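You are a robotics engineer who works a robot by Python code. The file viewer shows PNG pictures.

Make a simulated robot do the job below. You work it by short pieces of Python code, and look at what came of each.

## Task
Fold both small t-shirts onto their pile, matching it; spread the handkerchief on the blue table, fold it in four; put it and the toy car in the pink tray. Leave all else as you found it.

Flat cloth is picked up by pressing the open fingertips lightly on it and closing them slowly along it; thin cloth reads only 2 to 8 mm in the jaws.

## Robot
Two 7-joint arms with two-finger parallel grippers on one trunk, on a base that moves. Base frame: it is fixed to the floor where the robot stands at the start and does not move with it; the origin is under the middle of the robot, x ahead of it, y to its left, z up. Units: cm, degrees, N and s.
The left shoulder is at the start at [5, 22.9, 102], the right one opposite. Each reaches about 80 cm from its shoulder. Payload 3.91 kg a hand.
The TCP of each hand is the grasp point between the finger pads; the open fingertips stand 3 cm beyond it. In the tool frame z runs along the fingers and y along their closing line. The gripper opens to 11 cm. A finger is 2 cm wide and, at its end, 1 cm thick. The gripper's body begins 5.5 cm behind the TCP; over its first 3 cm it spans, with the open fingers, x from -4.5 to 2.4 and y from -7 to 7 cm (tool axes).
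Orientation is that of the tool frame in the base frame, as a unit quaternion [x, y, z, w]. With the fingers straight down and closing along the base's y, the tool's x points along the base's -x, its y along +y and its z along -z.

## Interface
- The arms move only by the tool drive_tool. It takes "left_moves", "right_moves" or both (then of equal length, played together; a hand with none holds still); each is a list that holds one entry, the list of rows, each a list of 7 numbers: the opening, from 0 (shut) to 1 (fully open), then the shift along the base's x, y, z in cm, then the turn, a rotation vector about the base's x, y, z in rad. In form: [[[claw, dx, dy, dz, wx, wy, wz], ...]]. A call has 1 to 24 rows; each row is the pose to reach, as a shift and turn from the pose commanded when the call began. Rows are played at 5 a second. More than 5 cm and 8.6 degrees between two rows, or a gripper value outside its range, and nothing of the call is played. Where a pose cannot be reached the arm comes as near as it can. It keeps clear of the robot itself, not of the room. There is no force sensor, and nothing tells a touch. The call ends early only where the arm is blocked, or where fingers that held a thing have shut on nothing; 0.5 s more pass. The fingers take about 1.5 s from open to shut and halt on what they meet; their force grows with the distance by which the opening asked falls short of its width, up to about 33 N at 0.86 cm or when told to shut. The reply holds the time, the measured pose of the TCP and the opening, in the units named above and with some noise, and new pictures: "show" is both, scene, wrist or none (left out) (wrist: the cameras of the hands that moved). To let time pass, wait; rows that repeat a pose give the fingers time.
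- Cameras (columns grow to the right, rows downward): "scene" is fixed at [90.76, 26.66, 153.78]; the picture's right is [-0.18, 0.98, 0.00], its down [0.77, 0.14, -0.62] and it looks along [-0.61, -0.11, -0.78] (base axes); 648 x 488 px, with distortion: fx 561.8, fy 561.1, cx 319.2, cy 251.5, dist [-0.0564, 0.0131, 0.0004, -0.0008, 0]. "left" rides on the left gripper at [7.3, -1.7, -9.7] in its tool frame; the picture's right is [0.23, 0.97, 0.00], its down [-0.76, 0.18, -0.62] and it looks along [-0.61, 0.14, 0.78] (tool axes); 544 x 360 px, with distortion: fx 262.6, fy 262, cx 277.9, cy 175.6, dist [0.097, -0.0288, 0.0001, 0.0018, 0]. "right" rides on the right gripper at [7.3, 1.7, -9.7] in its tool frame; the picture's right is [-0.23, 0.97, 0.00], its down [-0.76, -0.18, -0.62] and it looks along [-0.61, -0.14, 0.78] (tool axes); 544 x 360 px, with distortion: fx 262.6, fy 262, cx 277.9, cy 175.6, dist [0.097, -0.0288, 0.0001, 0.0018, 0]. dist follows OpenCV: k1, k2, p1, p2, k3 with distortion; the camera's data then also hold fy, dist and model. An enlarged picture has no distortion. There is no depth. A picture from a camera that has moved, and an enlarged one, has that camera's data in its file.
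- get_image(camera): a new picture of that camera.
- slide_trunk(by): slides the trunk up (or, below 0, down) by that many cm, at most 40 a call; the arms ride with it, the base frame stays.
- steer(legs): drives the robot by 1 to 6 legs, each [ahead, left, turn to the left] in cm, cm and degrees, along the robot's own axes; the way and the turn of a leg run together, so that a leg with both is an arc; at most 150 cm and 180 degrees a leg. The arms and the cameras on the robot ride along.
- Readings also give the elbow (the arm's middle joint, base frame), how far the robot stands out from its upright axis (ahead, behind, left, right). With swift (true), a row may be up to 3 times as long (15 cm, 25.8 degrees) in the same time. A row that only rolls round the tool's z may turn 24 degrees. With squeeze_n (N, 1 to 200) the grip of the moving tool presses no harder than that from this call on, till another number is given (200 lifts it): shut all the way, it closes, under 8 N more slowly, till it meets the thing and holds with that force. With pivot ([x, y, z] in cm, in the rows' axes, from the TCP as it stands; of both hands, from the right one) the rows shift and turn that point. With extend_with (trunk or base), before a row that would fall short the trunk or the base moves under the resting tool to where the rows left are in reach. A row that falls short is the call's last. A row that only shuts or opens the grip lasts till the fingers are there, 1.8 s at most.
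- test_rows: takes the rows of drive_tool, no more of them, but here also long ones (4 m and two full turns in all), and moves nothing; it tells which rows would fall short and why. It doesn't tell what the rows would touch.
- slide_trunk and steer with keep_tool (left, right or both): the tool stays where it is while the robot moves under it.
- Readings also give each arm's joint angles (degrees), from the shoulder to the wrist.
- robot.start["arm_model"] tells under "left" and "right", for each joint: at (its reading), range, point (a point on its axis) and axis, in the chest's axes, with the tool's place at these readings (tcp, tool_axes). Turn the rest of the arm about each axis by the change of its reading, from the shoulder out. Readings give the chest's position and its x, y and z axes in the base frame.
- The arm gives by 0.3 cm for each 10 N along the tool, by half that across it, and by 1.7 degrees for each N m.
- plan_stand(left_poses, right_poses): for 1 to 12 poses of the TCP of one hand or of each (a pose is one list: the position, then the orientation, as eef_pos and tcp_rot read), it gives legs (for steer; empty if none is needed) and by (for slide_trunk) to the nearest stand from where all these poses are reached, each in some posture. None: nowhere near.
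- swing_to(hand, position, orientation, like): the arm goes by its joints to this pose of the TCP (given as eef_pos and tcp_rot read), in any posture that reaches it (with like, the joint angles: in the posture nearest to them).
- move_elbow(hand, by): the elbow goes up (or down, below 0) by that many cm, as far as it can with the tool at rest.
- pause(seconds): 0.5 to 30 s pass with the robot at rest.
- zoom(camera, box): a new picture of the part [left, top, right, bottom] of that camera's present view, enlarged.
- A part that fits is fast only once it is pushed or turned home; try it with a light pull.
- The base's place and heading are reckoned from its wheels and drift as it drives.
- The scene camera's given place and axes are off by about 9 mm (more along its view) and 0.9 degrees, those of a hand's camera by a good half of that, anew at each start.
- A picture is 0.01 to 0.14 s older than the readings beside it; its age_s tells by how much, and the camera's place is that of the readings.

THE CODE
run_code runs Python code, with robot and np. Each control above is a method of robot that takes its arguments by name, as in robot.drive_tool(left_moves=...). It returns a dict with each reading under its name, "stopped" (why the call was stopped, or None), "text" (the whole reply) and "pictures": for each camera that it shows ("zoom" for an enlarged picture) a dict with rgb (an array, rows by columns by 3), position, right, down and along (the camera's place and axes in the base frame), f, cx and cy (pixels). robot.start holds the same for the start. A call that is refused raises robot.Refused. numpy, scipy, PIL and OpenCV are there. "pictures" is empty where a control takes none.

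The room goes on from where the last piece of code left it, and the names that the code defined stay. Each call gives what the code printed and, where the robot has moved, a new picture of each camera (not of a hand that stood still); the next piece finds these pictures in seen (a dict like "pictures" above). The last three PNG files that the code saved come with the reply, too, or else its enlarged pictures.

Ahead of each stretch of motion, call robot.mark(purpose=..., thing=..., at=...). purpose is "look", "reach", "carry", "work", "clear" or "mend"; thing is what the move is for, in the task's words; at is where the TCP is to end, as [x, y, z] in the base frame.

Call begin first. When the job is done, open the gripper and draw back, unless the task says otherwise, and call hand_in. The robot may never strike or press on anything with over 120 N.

Request:
begin()

```text
The code runs in /workdir/runs/start0.
time: 0.0
left_eef_pos: [43.51, 32.97, 94.45]
left_tcp_rot: [0.004, 1.0, 0.001, -0.003]
left_opening: 11.0
left_joint angles: [-33.9, 127.2, 36.0, 102.0, 119.0, -80.9, 30.9]
left_elbow: [17.3, 46.9, 117.52]
right_eef_pos: [45.12, -4.2, 95.21]
right_tcp_rot: [0.003, 1.0, -0.003, 0.002]
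right_opening: 11.0
right_joint angles: [101.4, 19.7, -82.8, 90.2, -79.3, 101.1, -107.6]
right_elbow: [34.19, -31.52, 108.2]
trunk travel left (down, up): [-24.0, 26.3]
robot x, y, heading: [0.16, -0.38, -0.3]
stands out: [50.0, 30.0, 54.0, 38.0]
chest position: [-0.01, 0.02, 102.04]
chest axes: [[1.0, 0.0, 0.0], [0.0, 1.0, 0.0], [0.0, 0.0, 1.0]]
at 0 s; pictures: scene, right, left
```

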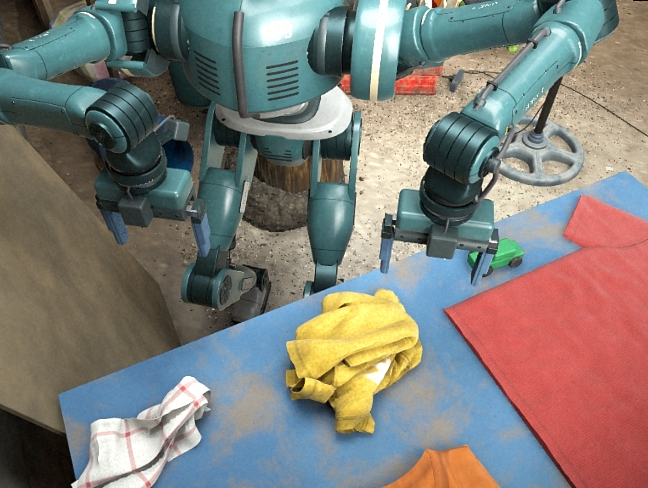

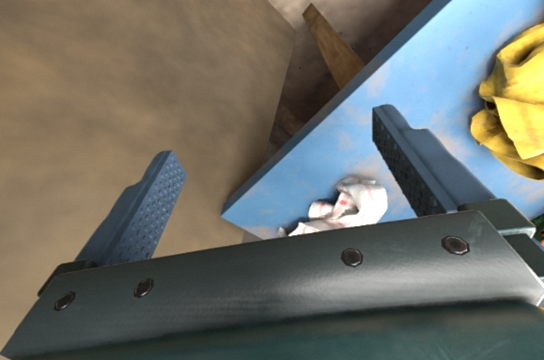

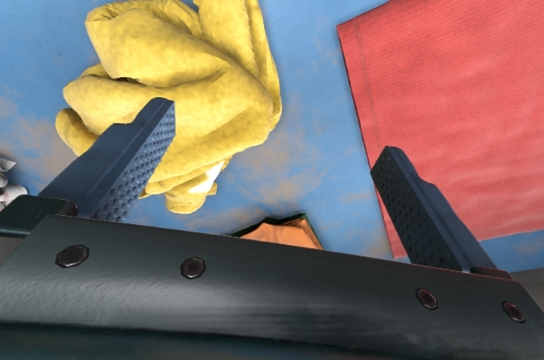

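```python
import json, pprint
s=robot.start
print(s.keys())
for k,v in s.items():
    if k not in('pictures',): print(k, v)
for c,p in s['pictures'].items():
    print(c,{k:(v if k!='rgb' else v.shape) for k,v in p.items()})
from PIL import Image
Image.fromarray(s['pictures']['scene']['rgb']).resize((1296,976),Image.LANCZOS).save('scene0.png')
```

```text
dict_keys(['stopped', 'text', 'time', 'left_eef_pos', 'left_tcp_rot', 'left_opening', 'left_joint angles', 'left_elbow', 'right_eef_pos', 'right_tcp_rot', 'right_opening', 'right_joint angles', 'right_elbow', 'trunk travel left (down, up)', 'robot x, y, heading', 'stands out', 'chest position', 'chest axes', 'pictures', 'arm_model'])
stopped None
text time: 0.0
left_eef_pos: [43.51, 32.97, 94.45]
left_tcp_rot: [0.004, 1.0, 0.001, -0.003]
left_opening: 11.0
left_joint angles: [-33.9, 127.2, 36.0, 102.0, 119.0, -80.9, 30.9]
left_elbow: [17.3, 46.9, 117.52]
right_eef_pos: [45.12, -4.2, 95.21]
right_tcp_rot: [0.003, 1.0, -0.003, 0.002]
right_opening: 11.0
right_joint angles: [101.4, 19.7, -82.8, 90.2, -79.3, 101.1, -107.6]
right_elbow: [34.19, -31.52, 108.2]
trunk travel left (down, up): [-24.0, 26.3]
robot x, y, heading: [0.16, -0.38, -0.3]
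stands out: [50.0, 30.0, 54.0, 38.0]
chest position: [-0.01, 0.02, 102.04]
chest axes: [[1.0, 0.0, 0.0], [0.0, 1.0, 0.0], [0.0, 0.0, 1.0]]
time 0.0
left_eef_pos [43.51, 32.97, 94.45]
left_tcp_rot [0.004, 1.0, 0.001, -0.003]
left_opening 11.0
left_joint angles [-33.9, 127.2, 36.0, 102.0, 119.0, -80.9, 30.9]
left_elbow [17.3, 46.9, 117.52]
right_eef_pos [45.12, -4.2, 95.21]
right_tcp_rot [0.003, 1.0, -0.003, 0.002]
right_opening 11.0
right_joint angles [101.4, 19.7, -82.8, 90.2, -79.3, 101.1, -107.6]
right_elbow [34.19, -31.52, 108.2]
trunk travel left (down, up) [-24.0, 26.3]
robot x, y, heading [0.16, -0.38, -0.3]
stands out [50.0, 30.0, 54.0, 38.0]
chest position [-0.01, 0.02, 102.04]
chest axes [[1.0, 0.0, 0.0], [0.0, 1.0, 0.0], [0.0, 0.0, 1.0]]
arm_model {'left': {'at': [-33.85, 127.17, 35.99, 102.01, 119.04, -80.86, 30.88], 'range': [[-66.0, 170.0], [-23.0, 147.0], [-147.0, 147.0], [2.0, 144.0], [-164.0, 164.0], [-115.0, 115.0], [-172.0, 172.0]], 'point': [[5.0, 16.46, 0.0], [5.0, 22.9, 0.0], [8.13, 30.31, 4.67], [17.3, 46.89, 15.43], [26.43, 43.38, 14.8], [43.62, 32.91, 11.44], [43.58, 32.93, 5.94]], 'axis': [[0.0, -1.0, 0.0], [0.8305, 0.0, -0.5571], [-0.3365, -0.7969, -0.5017], [0.1288, 0.4888, -0.8628], [-0.8424, 0.5131, 0.1649], [-0.52, -0.8542, 0.0011], [0.0058, -0.0022, 1.0]], 'slides': [False, False, False, False, False, False, False], 'tcp': [43.51, 32.96, -7.56], 'tool_axes': [[-1.0, 0.0079, 0.0058], [0.0079, 1.0, 0.0022], [-0.0058, 0.0022, -1.0]]}, 'right': {'at': [101.38, 19.69, -82.76, 90.19, -79.33, 101.14, -107.56], 'range': [[-66.0, 170.0], [-23.0, 147.0], [-147.0, 147.0], [2.0, 144.0], [-164.0, 164.0], [-115.0, 115.0], [-172.0, 172.0]], 'point': [[5.0, -16.46, 0.0], [5.0, -22.9, 0.0], [13.58, -26.03, 1.73], [34.22, -31.48, 6.14], [38.94, -23.17, 8.32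], [45.06, -4.09, 12.18], [45.07, -4.12, 6.68]], 'axis': [[0.0, -1.0, 0.0], [0.1973, 0.0, -0.9803], [0.923, -0.3369, 0.1858], [-0.2374, -0.1186, 0.9641], [0.2996, 0.9352, 0.1888], [-0.952, 0.306, -0.0046], [0.003, -0.0057, -1.0]], 'slides': [False, False, False, False, False, False, False], 'tcp': [45.11, -4.2, -6.82], 'tool_axes': [[-1.0, 0.0044, -0.0031], [0.0045, 1.0, -0.0057], [0.003, -0.0057, -1.0]]}}
scene {'position': array([ 90.76,  26.66, 153.78]), 'right': array([-0.1832,  0.9831,  0.    ]), 'down': array([ 0.7677,  0.1431, -0.6246]), 'along': array([-0.6141, -0.1144, -0.7809]), 'f': 561.8, 'cx': 319.2, 'cy': 251.5, 'fy': 561.1, 'dist': array([-0.0564,  0.0131,  0.0004, -0.0008,  0.    ]), 'model': 'radial', 'age_s': 0.108, 'rgb': (488, 648, 3)}
right {'position': array([ 37.78,  -2.43, 104.83]), 'right': array([ 0.2308,  0.973 , -0.0054]), 'down': array([ 0.7592, -0.1766,  0.6264]), 'along': array([ 0.6086, -0.1487, -0.7795]), 'f': 262.6, 'cx': 277.9, 'cy': 175.6, 'fy': 262.0, 'dist': array([ 0.097 , -0.0288,  0.0001,  0.0018,  0.    ]), 'model': 'radial', 'age_s': 0.116, 'rgb': (360, 544, 3)}
left {'position': array([ 36.22,  31.27, 104.2 ]), 'right': array([-0.2202,  0.9754,  0.0032]), 'down': array([0.7666, 0.1711, 0.6189]), 'along': array([ 0.6031,  0.1387, -0.7855]), 'f': 262.6, 'cx': 277.9, 'cy': 175.6, 'fy': 262.0, 'dist': array([ 0.097 , -0.0288,  0.0001,  0.0018,  0.    ]), 'model': 'radial', 'age_s': 0.112, 'rgb': (360, 544, 3)}
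at 0 s; pictures: scene0.png
```

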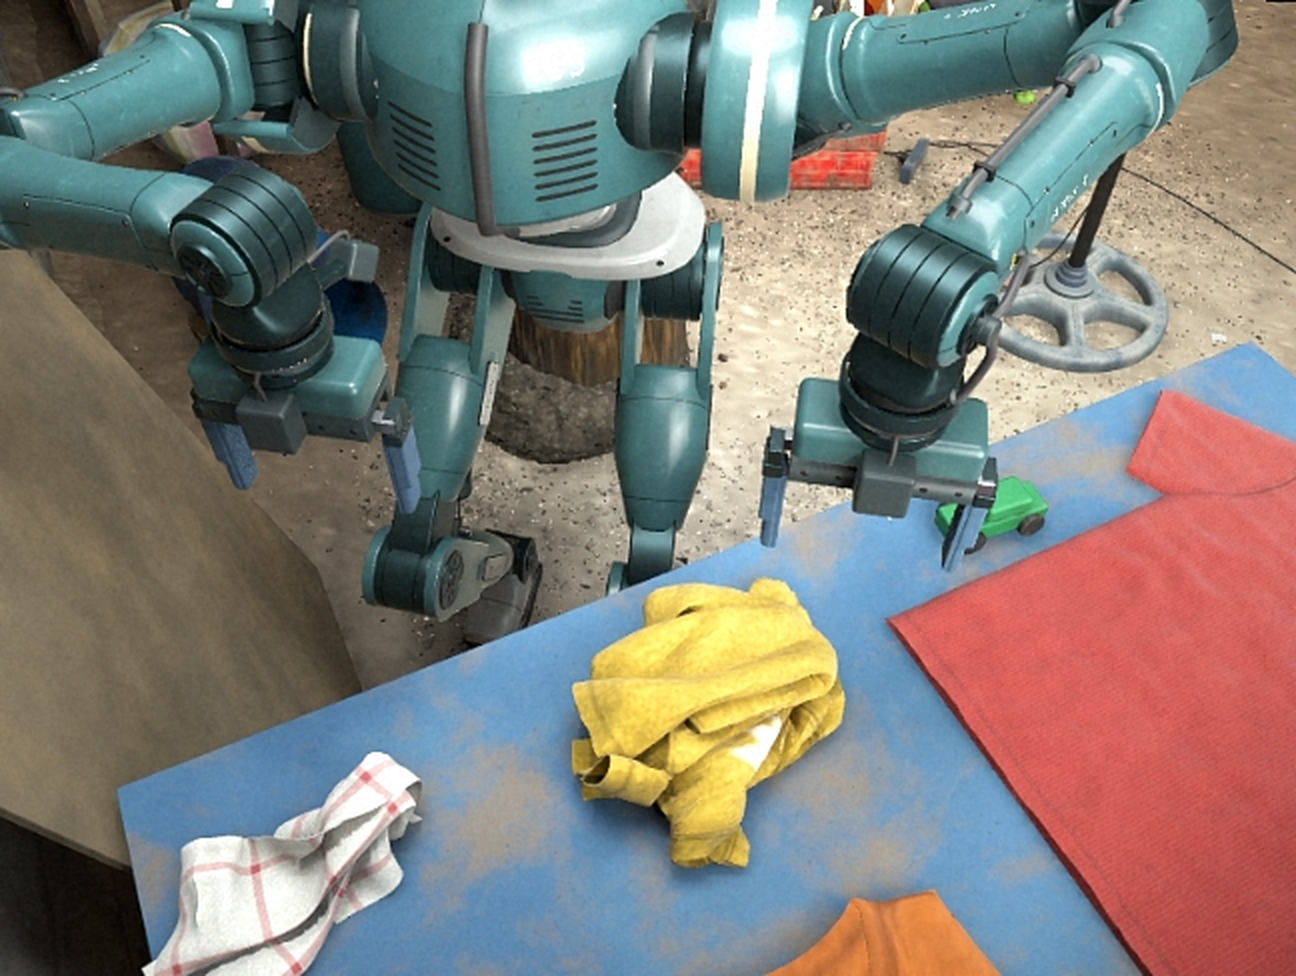

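```python
import cv2, numpy as np
from PIL import Image, ImageDraw
from scipy.spatial.transform import Rotation as R
def Kof(p):
    return np.array([[p['f'],0,p['cx']],[0,p.get('fy',p['f']),p['cy']],[0,0,1.]]), np.array(p.get('dist',np.zeros(5)) if p.get('dist') is not None else np.zeros(5),float)
def ray(p,u,v):
    K,d=Kof(p)
    n=cv2.undistortPoints(np.array([[[u,v]]],float),K,d)[0,0]
    r=n[0]*np.array(p['right'])+n[1]*np.array(p['down'])+np.array(p['along'])
    return np.array(p['position'],float), r/np.linalg.norm(r)
def onz(p,u,v,z):
    o,r=ray(p,u,v); return o+r*(z-o[2])/r[2]
def proj(p,P):
    P=np.atleast_2d(np.array(P,float))-np.array(p['position'])
    c=np.stack([P@p['right'],P@p['down'],P@p['along']],1)
    K,d=Kof(p)
    x=c[:,0]/c[:,2]; y=c[:,1]/c[:,2]; r2=x*x+y*y
    k=1+d[0]*r2+d[1]*r2**2+d[4]*r2**3
    xd=x*k+2*d[2]*x*y+d[3]*(r2+2*x*x); yd=y*k+d[2]*(r2+2*y*y)+2*d[3]*x*y
    uv=np.stack([K[0,0]*xd+K[0,2],K[1,1]*yd+K[1,2]],1)
    uv[(c[:,2]<=0)|(r2>2.6)]=-1e4
    return uv
def tri(obs):
    A=np.zeros((3,3));b=np.zeros(3)
    rs=[ray(*o) for o in obs]
    for o,r in rs:
        M=np.eye(3)-np.outer(r,r);A+=M;b+=M@o
    X=np.linalg.solve(A,b)
    return X,[float(np.linalg.norm(np.cross(X-o,r))) for o,r in rs]
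P0=robot.start['pictures']
for c in('left','right'):
    Image.fromarray(P0[c]['rgb']).resize((1632,1080),Image.LANCZOS).save(c+'0.png')
print(tri([(P0['scene'],59,394.5),(P0['right'],222,215)]))
print(tri([(P0['scene'],444,310),(P0['left'],337,25)]))
```

```text
(array([ 64.15002977, -17.1072665 ,  77.86369211]), [0.2931261218998033, 0.29312612189979975])
(array([39.20315812, 37.32586135, 77.82322833]), [0.0875306628616022, 0.08753066286159977])
at 0 s; pictures: left0.png, right0.png
```

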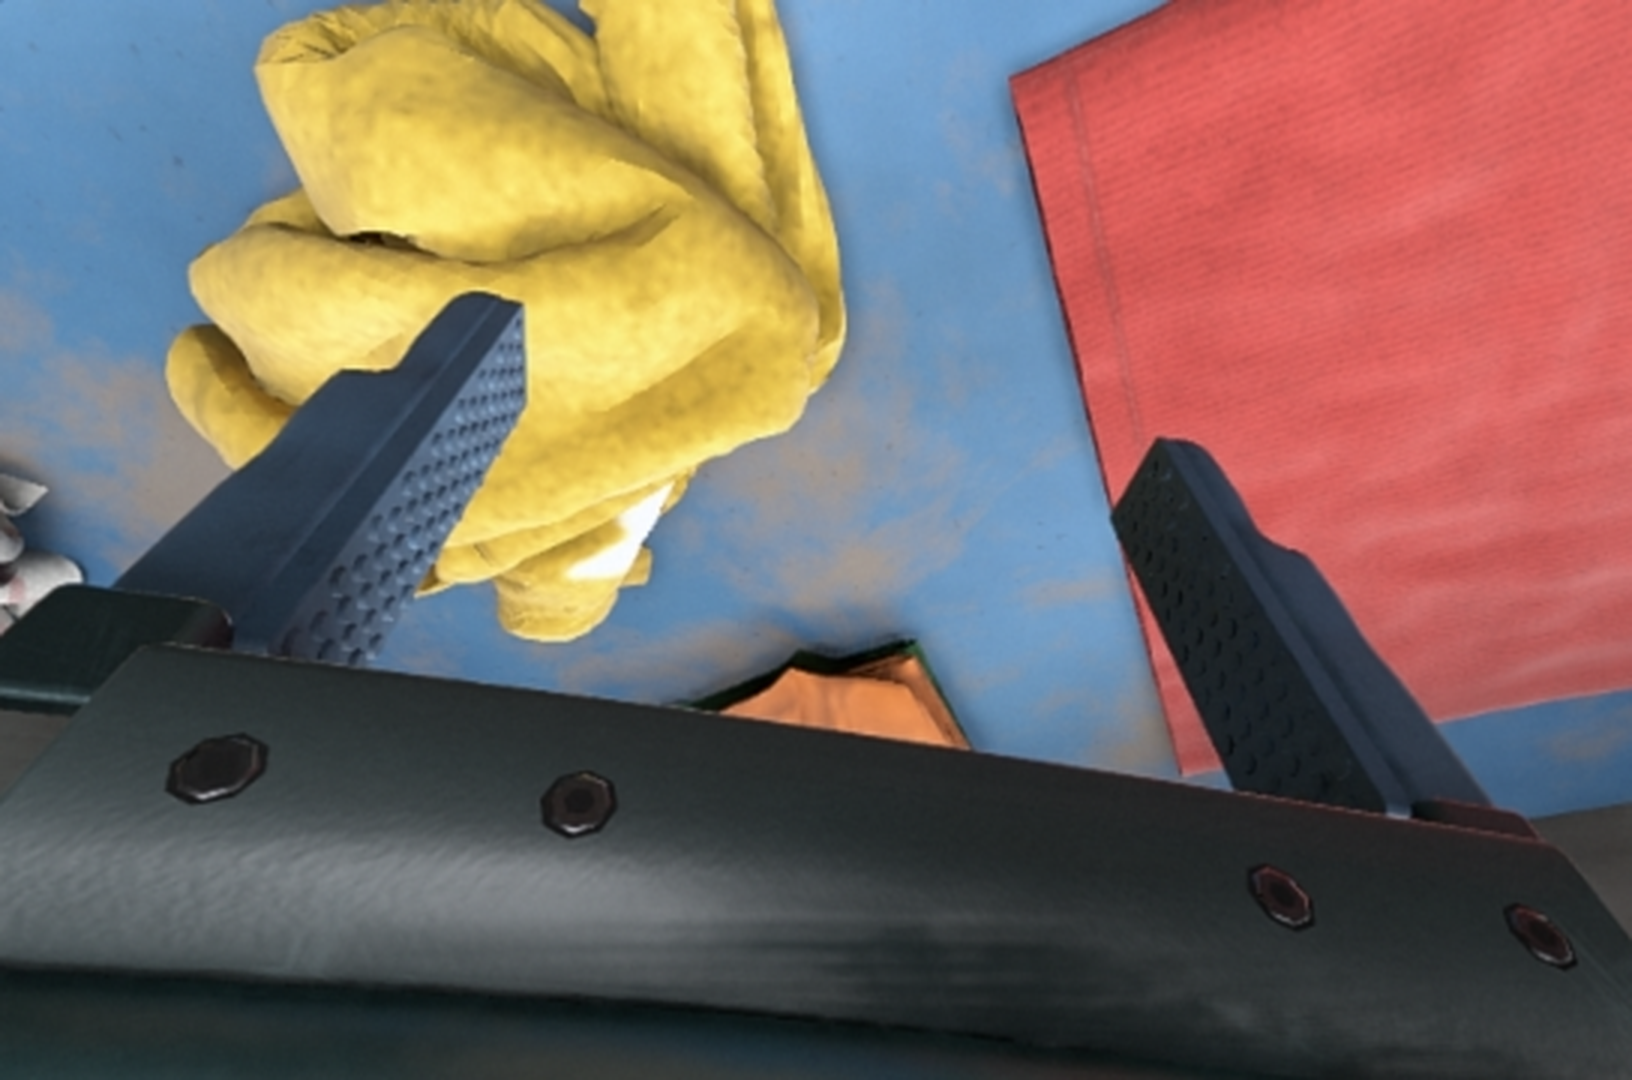

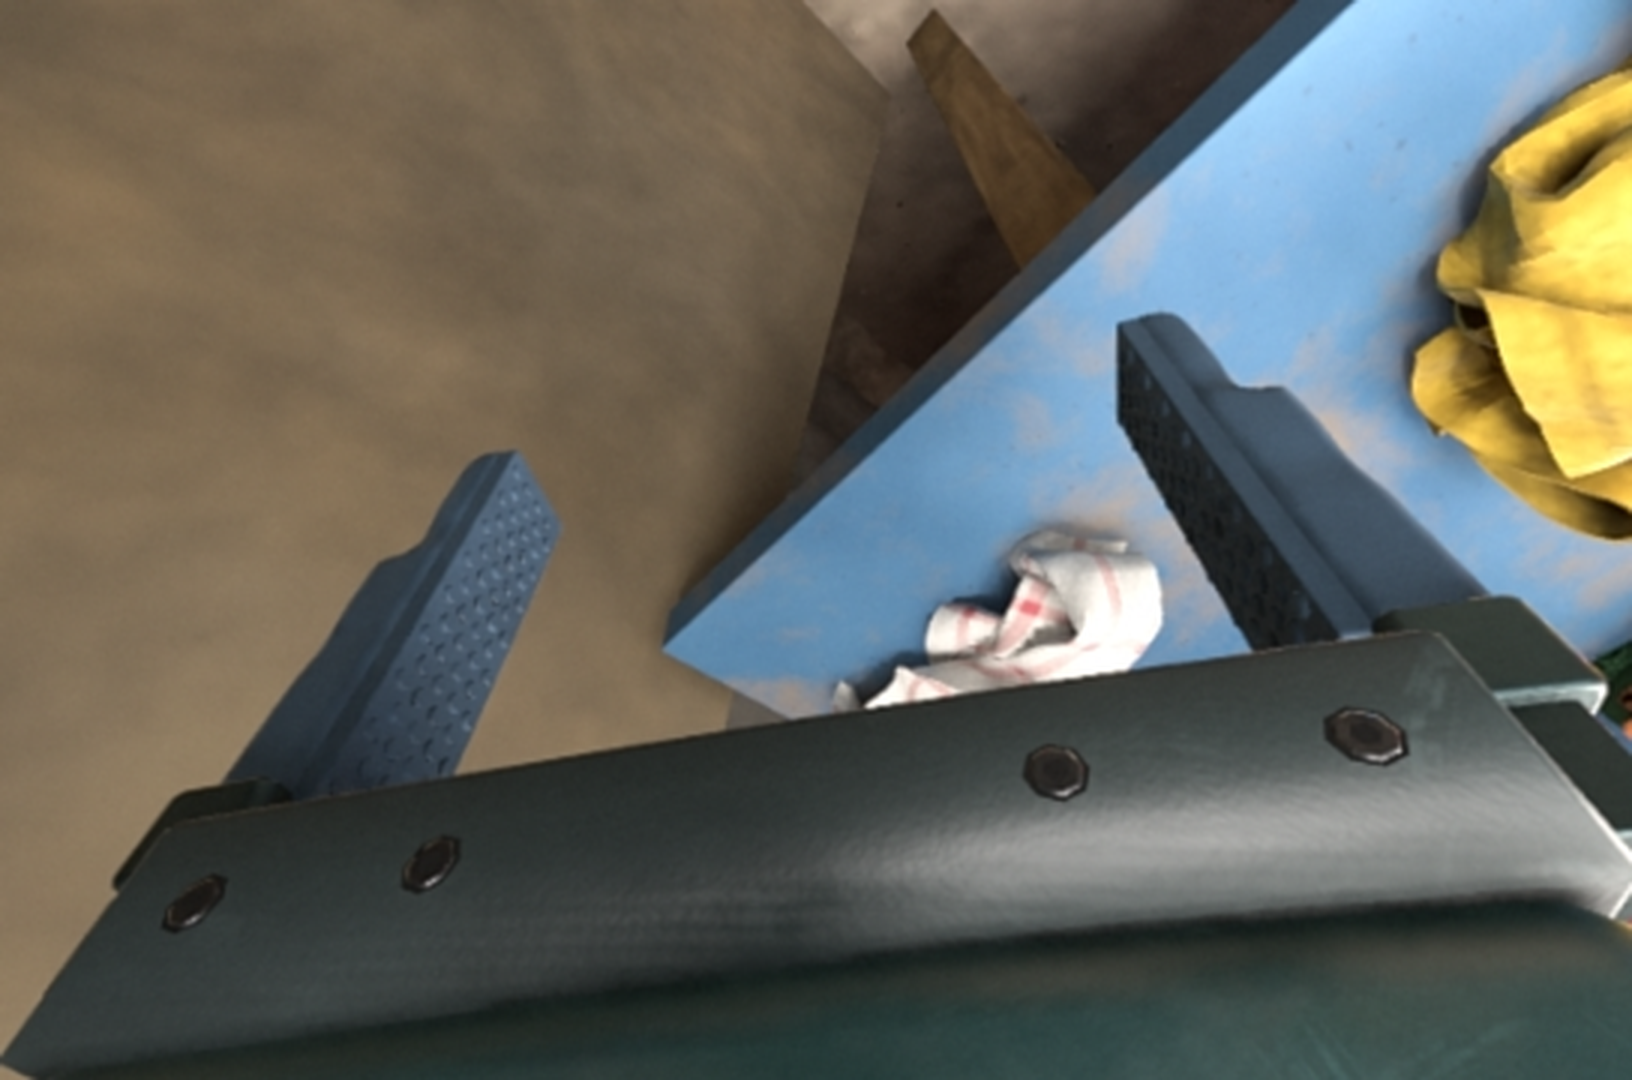

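```python
ZT=77.7
def ortho(p,z=None,xr=(0,130),yr=(-40,120),s=7,mask=None):
    z=ZT if z is None else z
    # picture: up = +x, left = +y
    H=int((xr[1]-xr[0])*s);W=int((yr[1]-yr[0])*s)
    X=xr[1]-(np.arange(H)+.5)/s; Y=yr[1]-(np.arange(W)+.5)/s
    YY,XX=np.meshgrid(Y,X)
    uv=proj(p,np.stack([XX.ravel(),YY.ravel(),np.full(XX.size,z)],1)).reshape(H,W,2).astype(np.float32)
    im=cv2.remap(p['rgb'],uv[...,0],uv[...,1],cv2.INTER_CUBIC,borderValue=0)
    return im
def grid(im,xr,yr,s,step=10):
    I=Image.fromarray(im);d=ImageDraw.Draw(I,'RGBA')
    for x in range(int(np.ceil(xr[0]/step))*step,int(xr[1])+1,step):
        r=(xr[1]-x)*s; d.line([(0,r),(I.width,r)],fill=(255,255,255,70)); d.text((2,r),str(x),fill=(255,255,0,255))
    for y in range(int(np.ceil(yr[0]/step))*step,int(yr[1])+1,step):
        c=(yr[1]-y)*s; d.line([(c,0),(c,I.height)],fill=(255,255,255,70)); d.text((c+2,2),str(y),fill=(255,255,0,255))
    return I
xr=(0,130);yr=(-40,120)
grid(ortho(P0['scene']),xr,yr,7).save('o1.png')
grid(ortho(P0['left']),xr,yr,7).save('o2.png')
for n,uv in dict(cornerR=(59,394.5),cornerL=(625,171),edgeR=(75,488),redhem=(444,310),car=(495,262),pile=(450,447),yel=(355,350)).items(): print(n,onz(P0['scene'],*uv,ZT).round(1))
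```

```text
cornerR [ 64.1 -16.9  77.7]
cornerL [-0.6 71.9 77.7]
edgeR [76.  -8.7 77.7]
redhem [39.1 37.4 77.7]
car [27.7 45.7 77.7]
pile [61.3 39.4 77.7]
yel [48.8 24.4 77.7]
at 0 s; pictures: o1.png, o2.png
```

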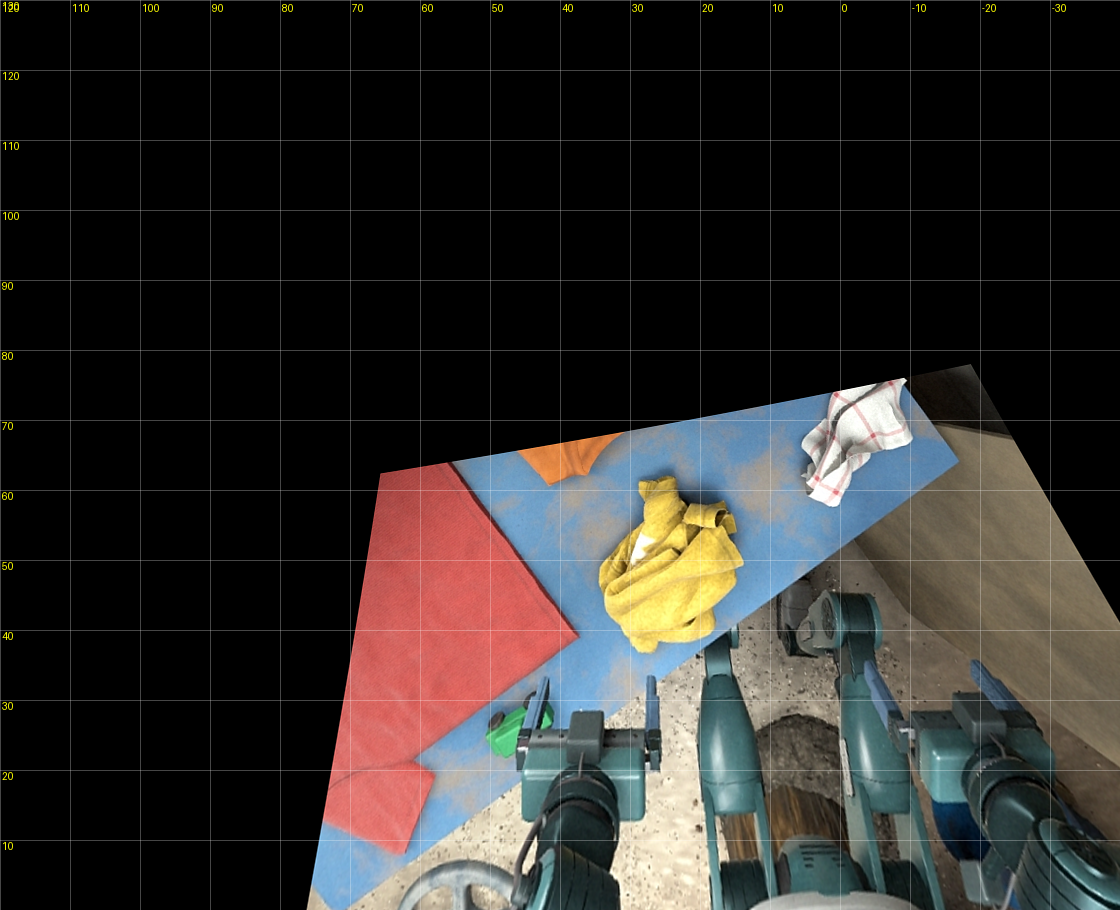

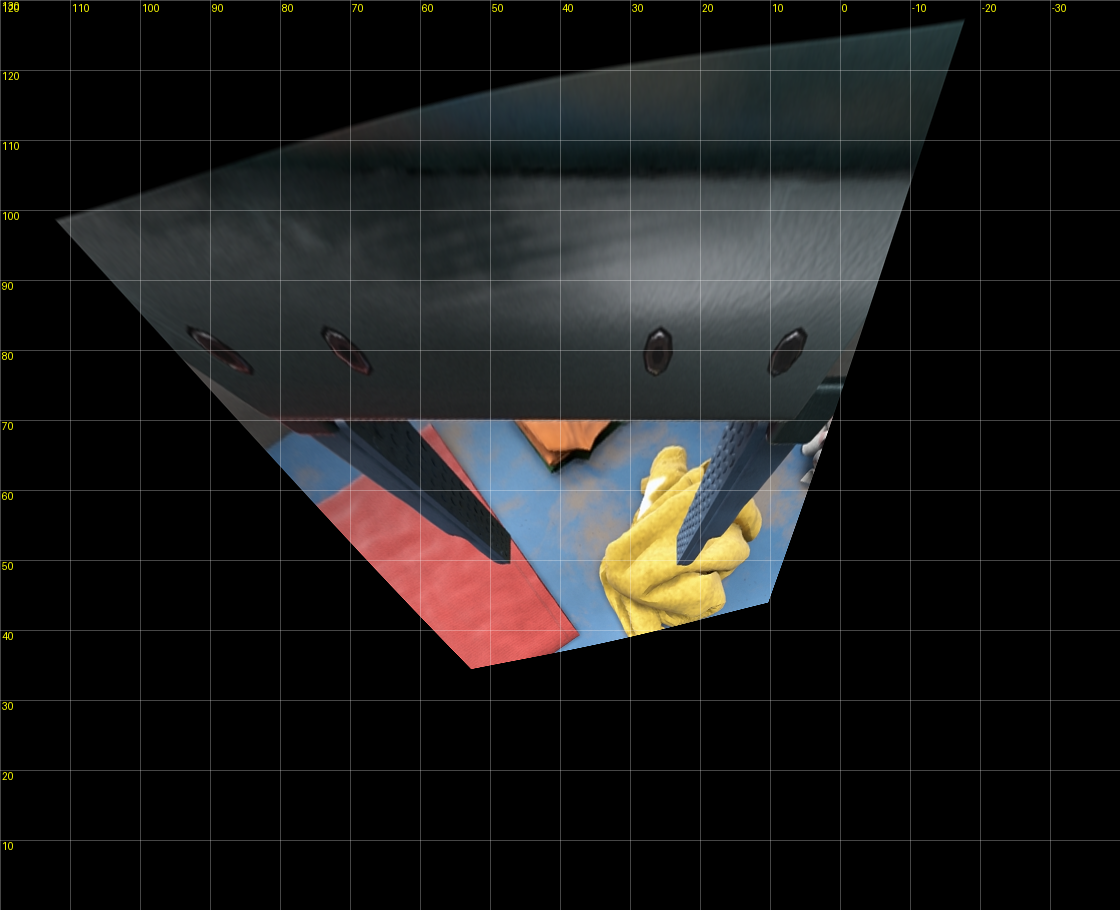

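```python
def zoom(cam,box,name=None):
    r=robot.zoom(camera=cam,box=list(box)); p=r['pictures']['zoom']
    if name: Image.fromarray(p['rgb']).save(name)
    return p
z1=zoom('scene',(270,275,440,445),'z1.png')
z2=zoom('scene',(50,350,234,488),'z2.png')
z3=zoom('scene',(430,160,648,330),'z3.png')
print({k:(v if k!='rgb' else v.shape) for k,v in z1.items()})
```

```text
{'position': array([ 90.76,  26.66, 153.78]), 'right': array([-0.1832,  0.9831,  0.    ]), 'down': array([ 0.7677,  0.1431, -0.6246]), 'along': array([-0.6141, -0.1144, -0.7809]), 'f': 1592.9, 'cx': 221.0, 'cy': -66.8, 'age_s': 0.108, 'rgb': (488, 648, 3)}
at 0 s; pictures: z1.png, z2.png, z3.png
```

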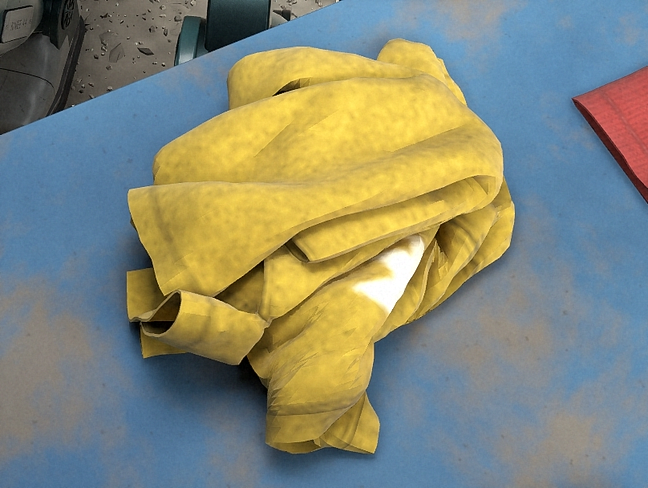

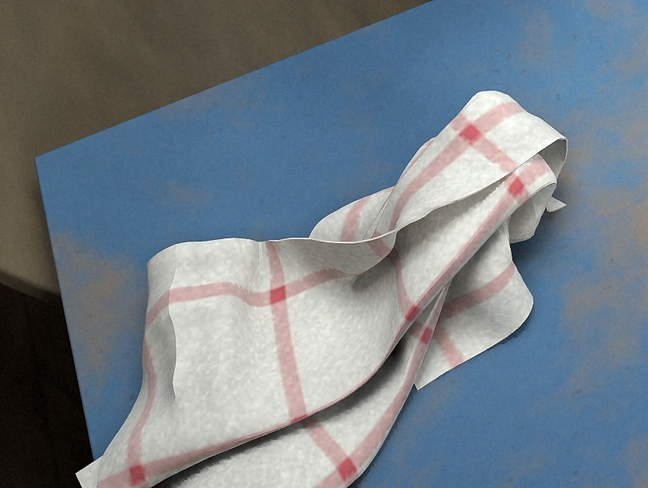

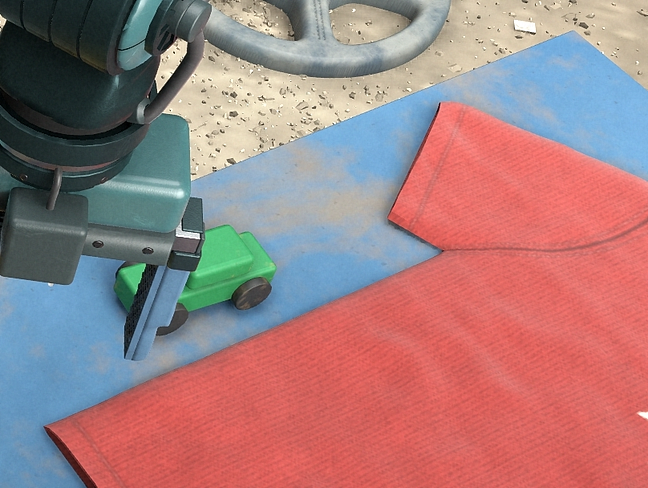

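```python
R0=R.from_quat([0,1,0,0])
def rot(yaw,pitch=0,roll=0):
    # yaw: heading of hand in base frame; pitch>0: fingers point ahead; roll>0: fingers point to hand's left
    return R.from_euler('z',yaw,degrees=True)*R.from_euler('y',-pitch,degrees=True)*R.from_euler('x',roll,degrees=True)*R0
cmd={}
last={}
def sync(r,hands=('left','right'),claw=None):
    for h in hands:
        c=cmd[h][2] if h in cmd else 1.0
        cmd[h]=(np.array(r[h+'_eef_pos'],float),R.from_quat(r[h+'_tcp_rot']),c)
sync(robot.start)
def interp(a,b,t):
    dr=(b[1]*a[1].inv()).as_rotvec()
    return (a[0]+(b[0]-a[0])*t,R.from_rotvec(dr*t)*a[1],a[2]+(b[2]-a[2])*t)
def nrows(a,b,step,rstep):
    return max(1,int(np.ceil(np.linalg.norm(b[0]-a[0])/step-1e-6)),int(np.ceil(np.degrees((b[1]*a[1].inv()).magnitude())/rstep-1e-6)))
def fill(w,prev):
    w=list(w)+[None]*(3-len(w))
    return (prev[0] if w[0] is None else np.array(w[0],float),prev[1] if w[1] is None else w[1],prev[2] if w[2] is None else w[2])
def plan(L=None,Rr=None,step=4.5,rstep=8,n=None,start=None):
    W={'left':L,'right':Rr};W={h:w for h,w in W.items() if w is not None}
    m=len(list(W.values())[0]);cur={h:(start or cmd)[h] for h in W};out={h:[] for h in W}
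    for i in range(m):
        nx={h:fill(W[h][i],cur[h]) for h in W}
        st=step[i] if isinstance(step,(list,tuple)) else step
        k=max(nrows(cur[h],nx[h],st,rstep) for h in W)
        if n is not None and n[i]: k=max(k,n[i])
        for h in W: out[h]+=[interp(cur[h],nx[h],(j+1)/k) for j in range(k)]
        cur=nx
    return out
def torows(h,poses,base=None):
    b=base or cmd[h]
    return [[float(np.clip(p[2],0,1))]+[float(x) for x in (p[0]-b[0])]+[float(x) for x in (p[1]*b[1].inv()).as_rotvec()] for p in poses]
def test(pl):
    N=len(list(pl.values())[0]); idx=sorted(set(np.linspace(0,N-1,min(N,24)).round().astype(int)))
    r=robot.test_rows(**{h+'_moves':[torows(h,[pl[h][i] for i in idx])] for h in pl})
    print(r['text']);return r
def brief(r):
    print('t',r.get('time'),'stopped',r['stopped'])
    for h in('left','right'):
        if h+'_eef_pos' in r: print(' ',h,r[h+'_eef_pos'],'cmd',cmd[h][0].round(2),'open',r[h+'_opening'],'q',r[h+'_joint angles'],'el',r[h+'_elbow'])
    print('  chest',r.get('chest position'),'base',r.get('robot x, y, heading'))
def play(pl,show=None,quiet=False,**kw):
    global last
    N=len(list(pl.values())[0]);i=0
    nch=int(np.ceil(N/24));sz=int(np.ceil(N/nch))
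    while i<N:
        j=min(N,i+sz)
        a={h+'_moves':[torows(h,pl[h][i:j])] for h in pl}
        if show and j==N: a['show']=show
        r=robot.drive_tool(**a,**kw); last=r
        if r['stopped']:
            print('STOPPED',r['text'])
            for h in pl: cmd[h]=(np.array(r[h+'_eef_pos'],float),R.from_quat(r[h+'_tcp_rot']),pl[h][j-1][2])
            return r
        for h in pl: cmd[h]=pl[h][j-1]
        i=j
    if not quiet: brief(r)
    return r
S0=P0['scene']
for n,a in dict(foot=(240,320,0),foot2=(265,275,5),stand=(540,140,10),stump=(280,228,0),brown=(160,285,0),brown2=(180,345,0),brown3=(45,150,0),b4=(0,405,0)).items(): print(n,onz(S0,*a).round(0))
print(tri([(S0,160,285),(P0['right'],296,32)]))
pl=plan(L=[([36,22,120],rot(0,-5))],Rr=[([36,-20,120],rot(0,-5))])
r=test(pl)
```

```text
foot [  2. -16.  -0.]
foot2 [-13. -11.   5.]
stand [-94.  81.  10.]
stump [-38. -12.   0.]
brown [ -6. -46.   0.]
brown2 [ 14. -32.  -0.]
brown3 [ -63. -118.    0.]
b4 [ 43. -77.   0.]
(array([43.87545972, -4.73823818, 81.49288686]), [2.9402349012975124, 2.940234901297527])
every row is in reach
at 0 s; pictures: scene
```

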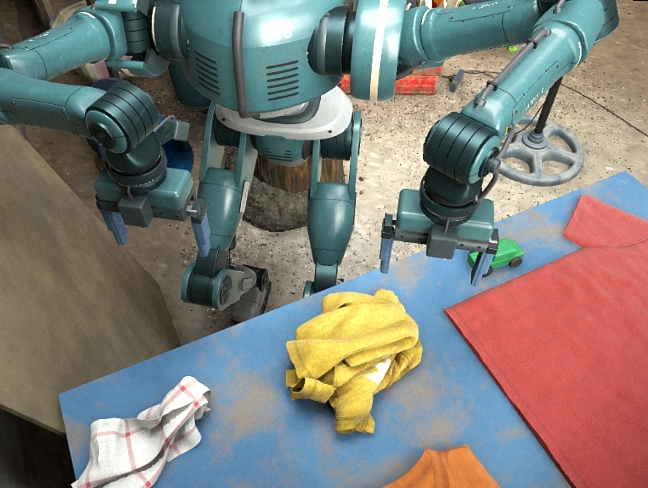

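```python
robot.mark(purpose='look',thing='pile of t-shirts and pink tray',at=[34,30,121])
pl=plan(L=[([34,30,121],rot(25,-3))],Rr=[([42,-8,121],rot(15,-3))])
r=test(pl)
r=play(pl,show='both')
P1=r['pictures']
for c in('left','right'):
    Image.fromarray(P1[c]['rgb']).resize((1360,900),Image.LANCZOS).save(c+'1.png')
```

```text
every row is in reach
t 1.9 stopped None
  left [33.94, 29.99, 121.13] cmd [ 34.  30. 121.] open 11.0 q [-8.3, 141.7, 39.9, 81.1, 144.7, -115.4, 52.0] el [10.1, 41.09, 126.69]
  right [41.93, -8.03, 121.04] cmd [ 42.  -8. 121.] open 11.0 q [145.6, 9.7, -112.5, 55.9, -36.6, 115.0, -148.8] el [23.09, -26.29, 127.1]
  chest [-0.02, 0.02, 102.04] base [0.15, -0.38, -0.3]
at 2 s; pictures: scene, right, left, left1.png, right1.png
```

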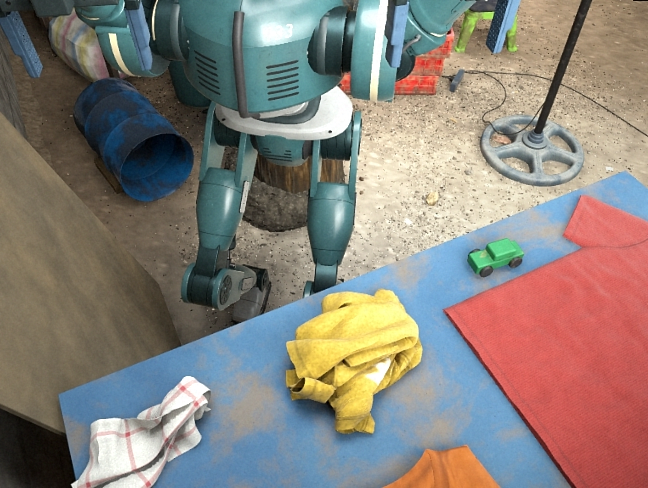

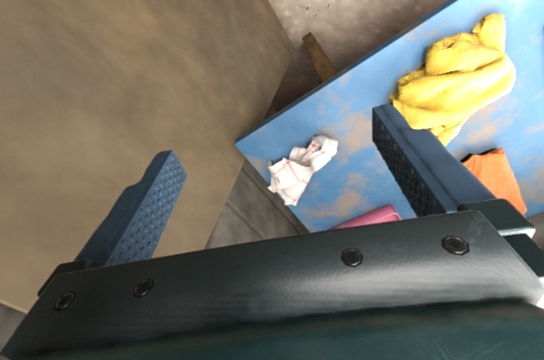

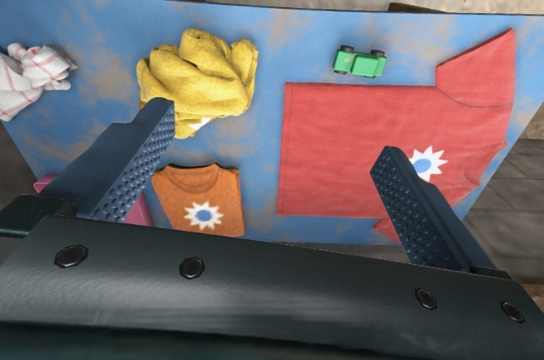

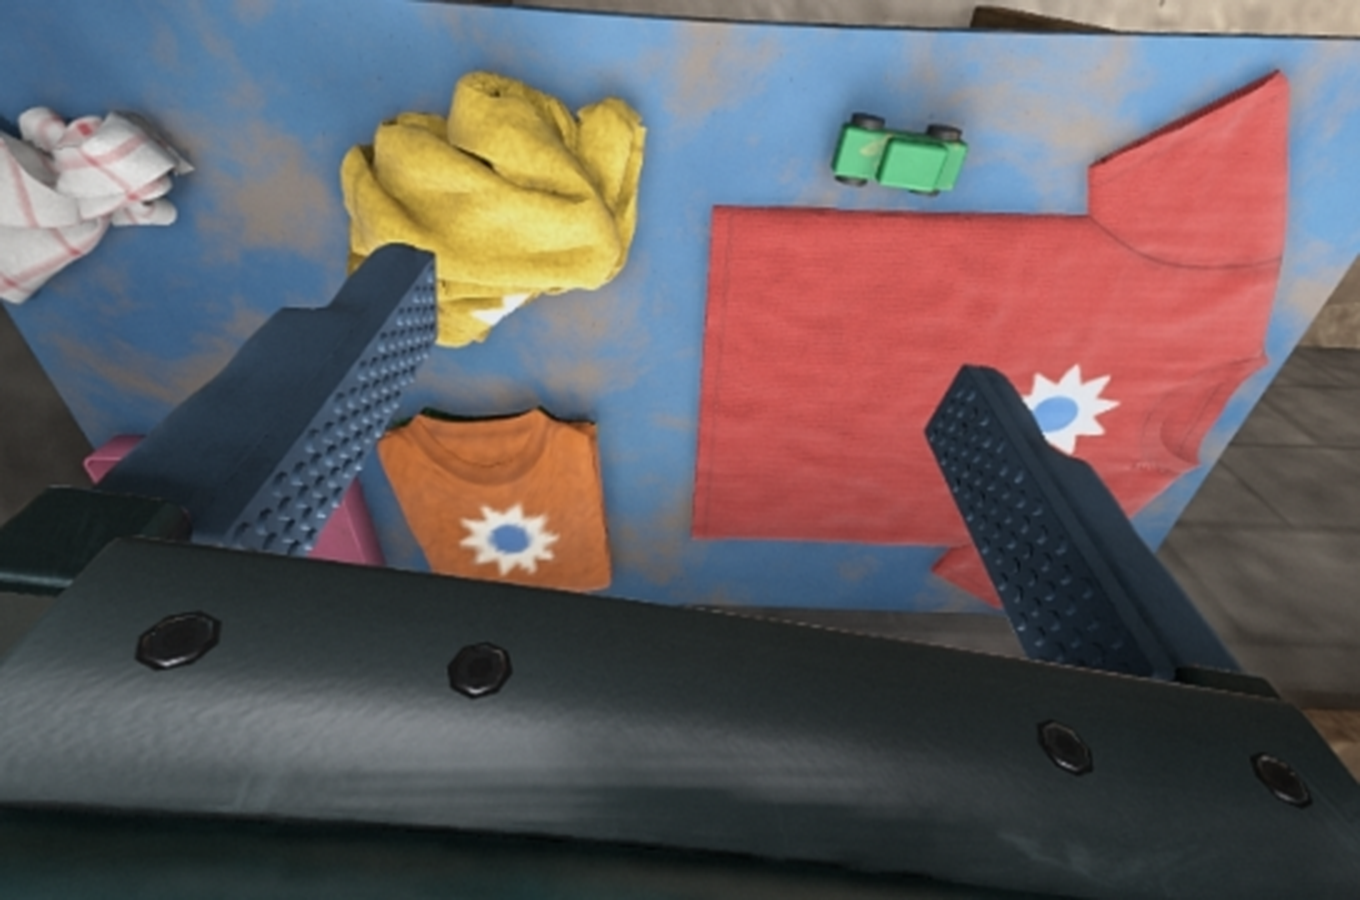

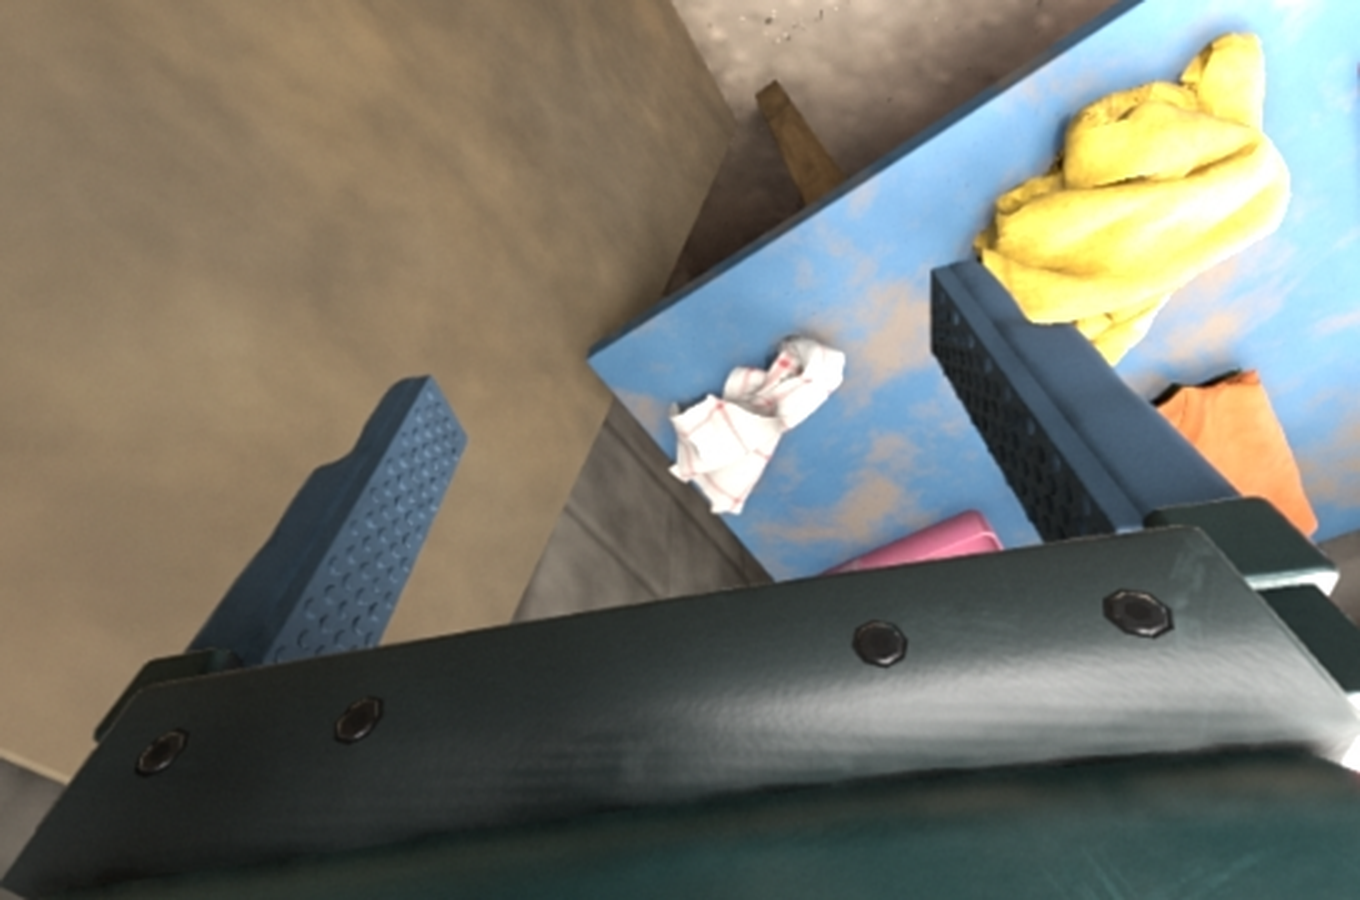

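```python
TO=np.array([64.1,-16.9]); TH=36.1
def TB(u,v,z=None):
    a=np.radians(TH); x=TO[0]+u*np.cos(a)-v*np.sin(a); y=TO[1]+u*np.sin(a)+v*np.cos(a)
    return np.array([x,y,ZT if z is None else z])
def BT(P):
    a=np.radians(TH); d=np.array(P[:2])-TO
    return np.array([d[0]*np.cos(a)+d[1]*np.sin(a),-d[0]*np.sin(a)+d[1]*np.cos(a),P[2]])
def orthoT(p,z=None,ur=(-5,70),vr=(-8,118),s=10):
    z=ZT if z is None else z
    H=int((ur[1]-ur[0])*s);W=int((vr[1]-vr[0])*s)
    U=ur[1]-(np.arange(H)+.5)/s; V=vr[1]-(np.arange(W)+.5)/s
    VV,UU=np.meshgrid(V,U);a=np.radians(TH)
    X=TO[0]+UU*np.cos(a)-VV*np.sin(a); Y=TO[1]+UU*np.sin(a)+VV*np.cos(a)
    uv=proj(p,np.stack([X.ravel(),Y.ravel(),np.full(X.size,z)],1)).reshape(H,W,2).astype(np.float32)
    return cv2.remap(p['rgb'],uv[...,0],uv[...,1],cv2.INTER_CUBIC,borderValue=0)
def showT(p,name,z=None,ur=(-5,70),vr=(-8,118),s=10,step=10):
    grid(orthoT(p,z,ur,vr,s),ur,vr,s,step).save(name)
showT(P1['left'],'a.png');showT(P1['scene'],'b.png')
zp=zoom('left',(130,150,270,250),'c.png')
```

```text
at 2 s; pictures: a.png, b.png, c.png
```

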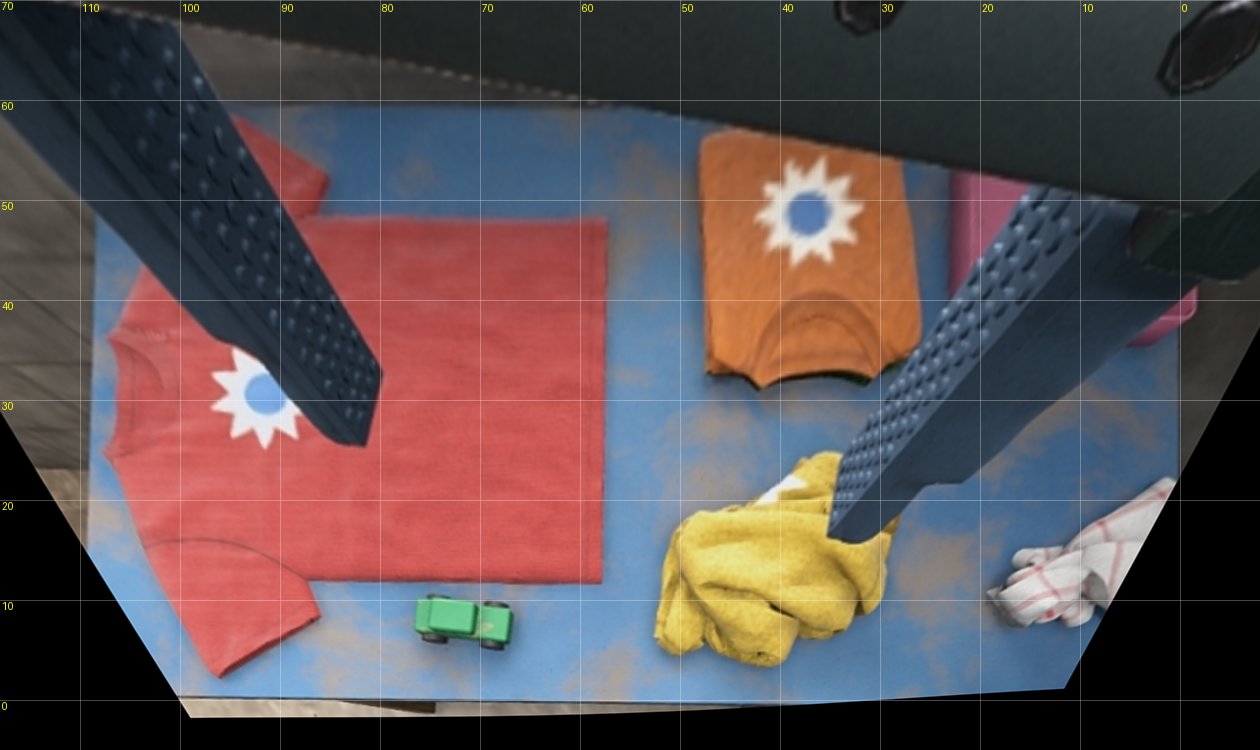

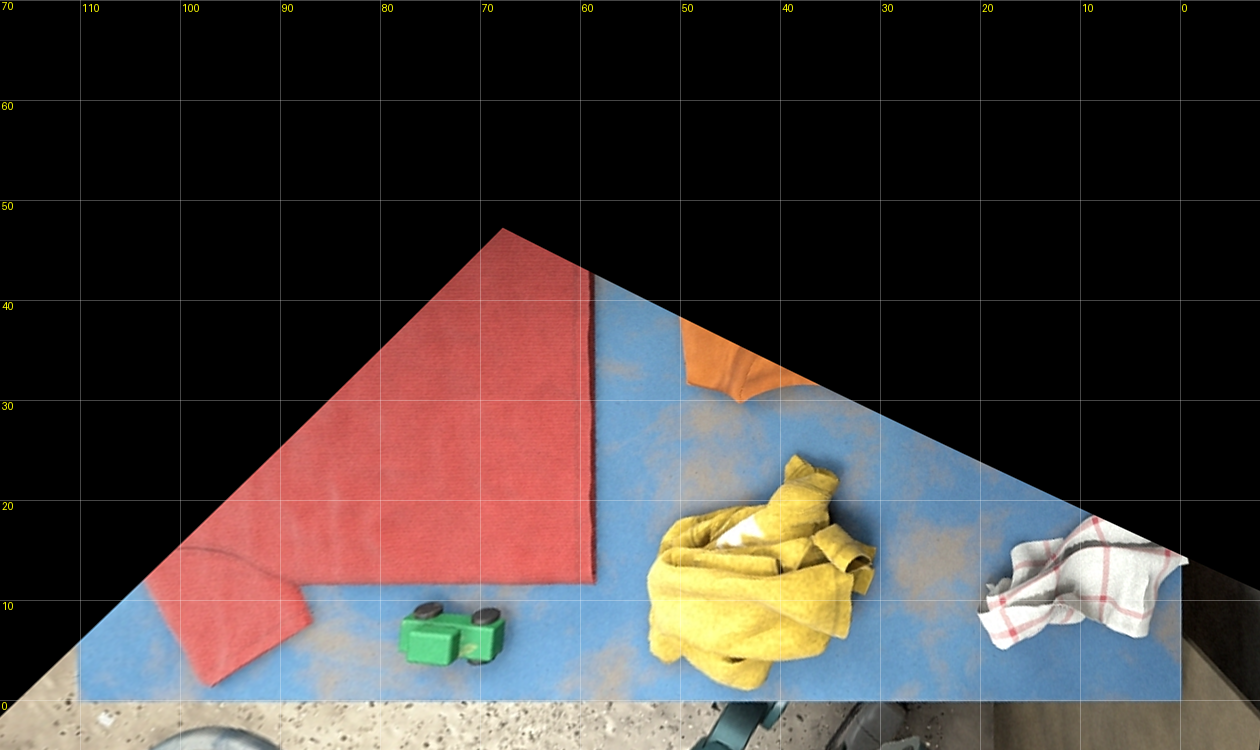

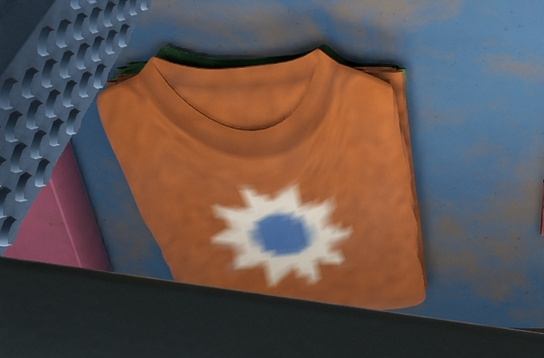

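```python
print(last['text'])
zb=zoom('scene',(160,0,400,180),'a.png')
zl=zoom('scene',(160,150,400,330),'b.png')
zr=zoom('right',(220,120,420,252),'c.png')
```

```text
time: 1.9
left_eef_pos: [33.94, 29.99, 121.13]
left_tcp_rot: [-0.216, 0.976, -0.006, -0.026]
left_opening: 11.0
left_joint angles: [-8.3, 141.7, 39.9, 81.1, 144.7, -115.4, 52.0]
left_elbow: [10.1, 41.09, 126.69]
right_eef_pos: [41.93, -8.03, 121.04]
right_tcp_rot: [-0.131, 0.991, -0.001, -0.027]
right_opening: 11.0
right_joint angles: [145.6, 9.7, -112.5, 55.9, -36.6, 115.0, -148.8]
right_elbow: [23.09, -26.29, 127.1]
left joints allow a turn about the tool's z of: [220.0, -120.0]
right joints allow a turn about the tool's z of: [330.0, -20.0]
trunk travel left (down, up): [-24.0, 26.3]
robot x, y, heading: [0.15, -0.38, -0.3]
stands out: [48.0, 30.0, 49.0, 34.0]
chest position: [-0.02, 0.02, 102.04]
chest axes: [[1.0, 0.0, 0.0], [0.0, 1.0, 0.0], [0.0, 0.0, 1.0]]
at 2 s; pictures: a.png, b.png, c.png
```

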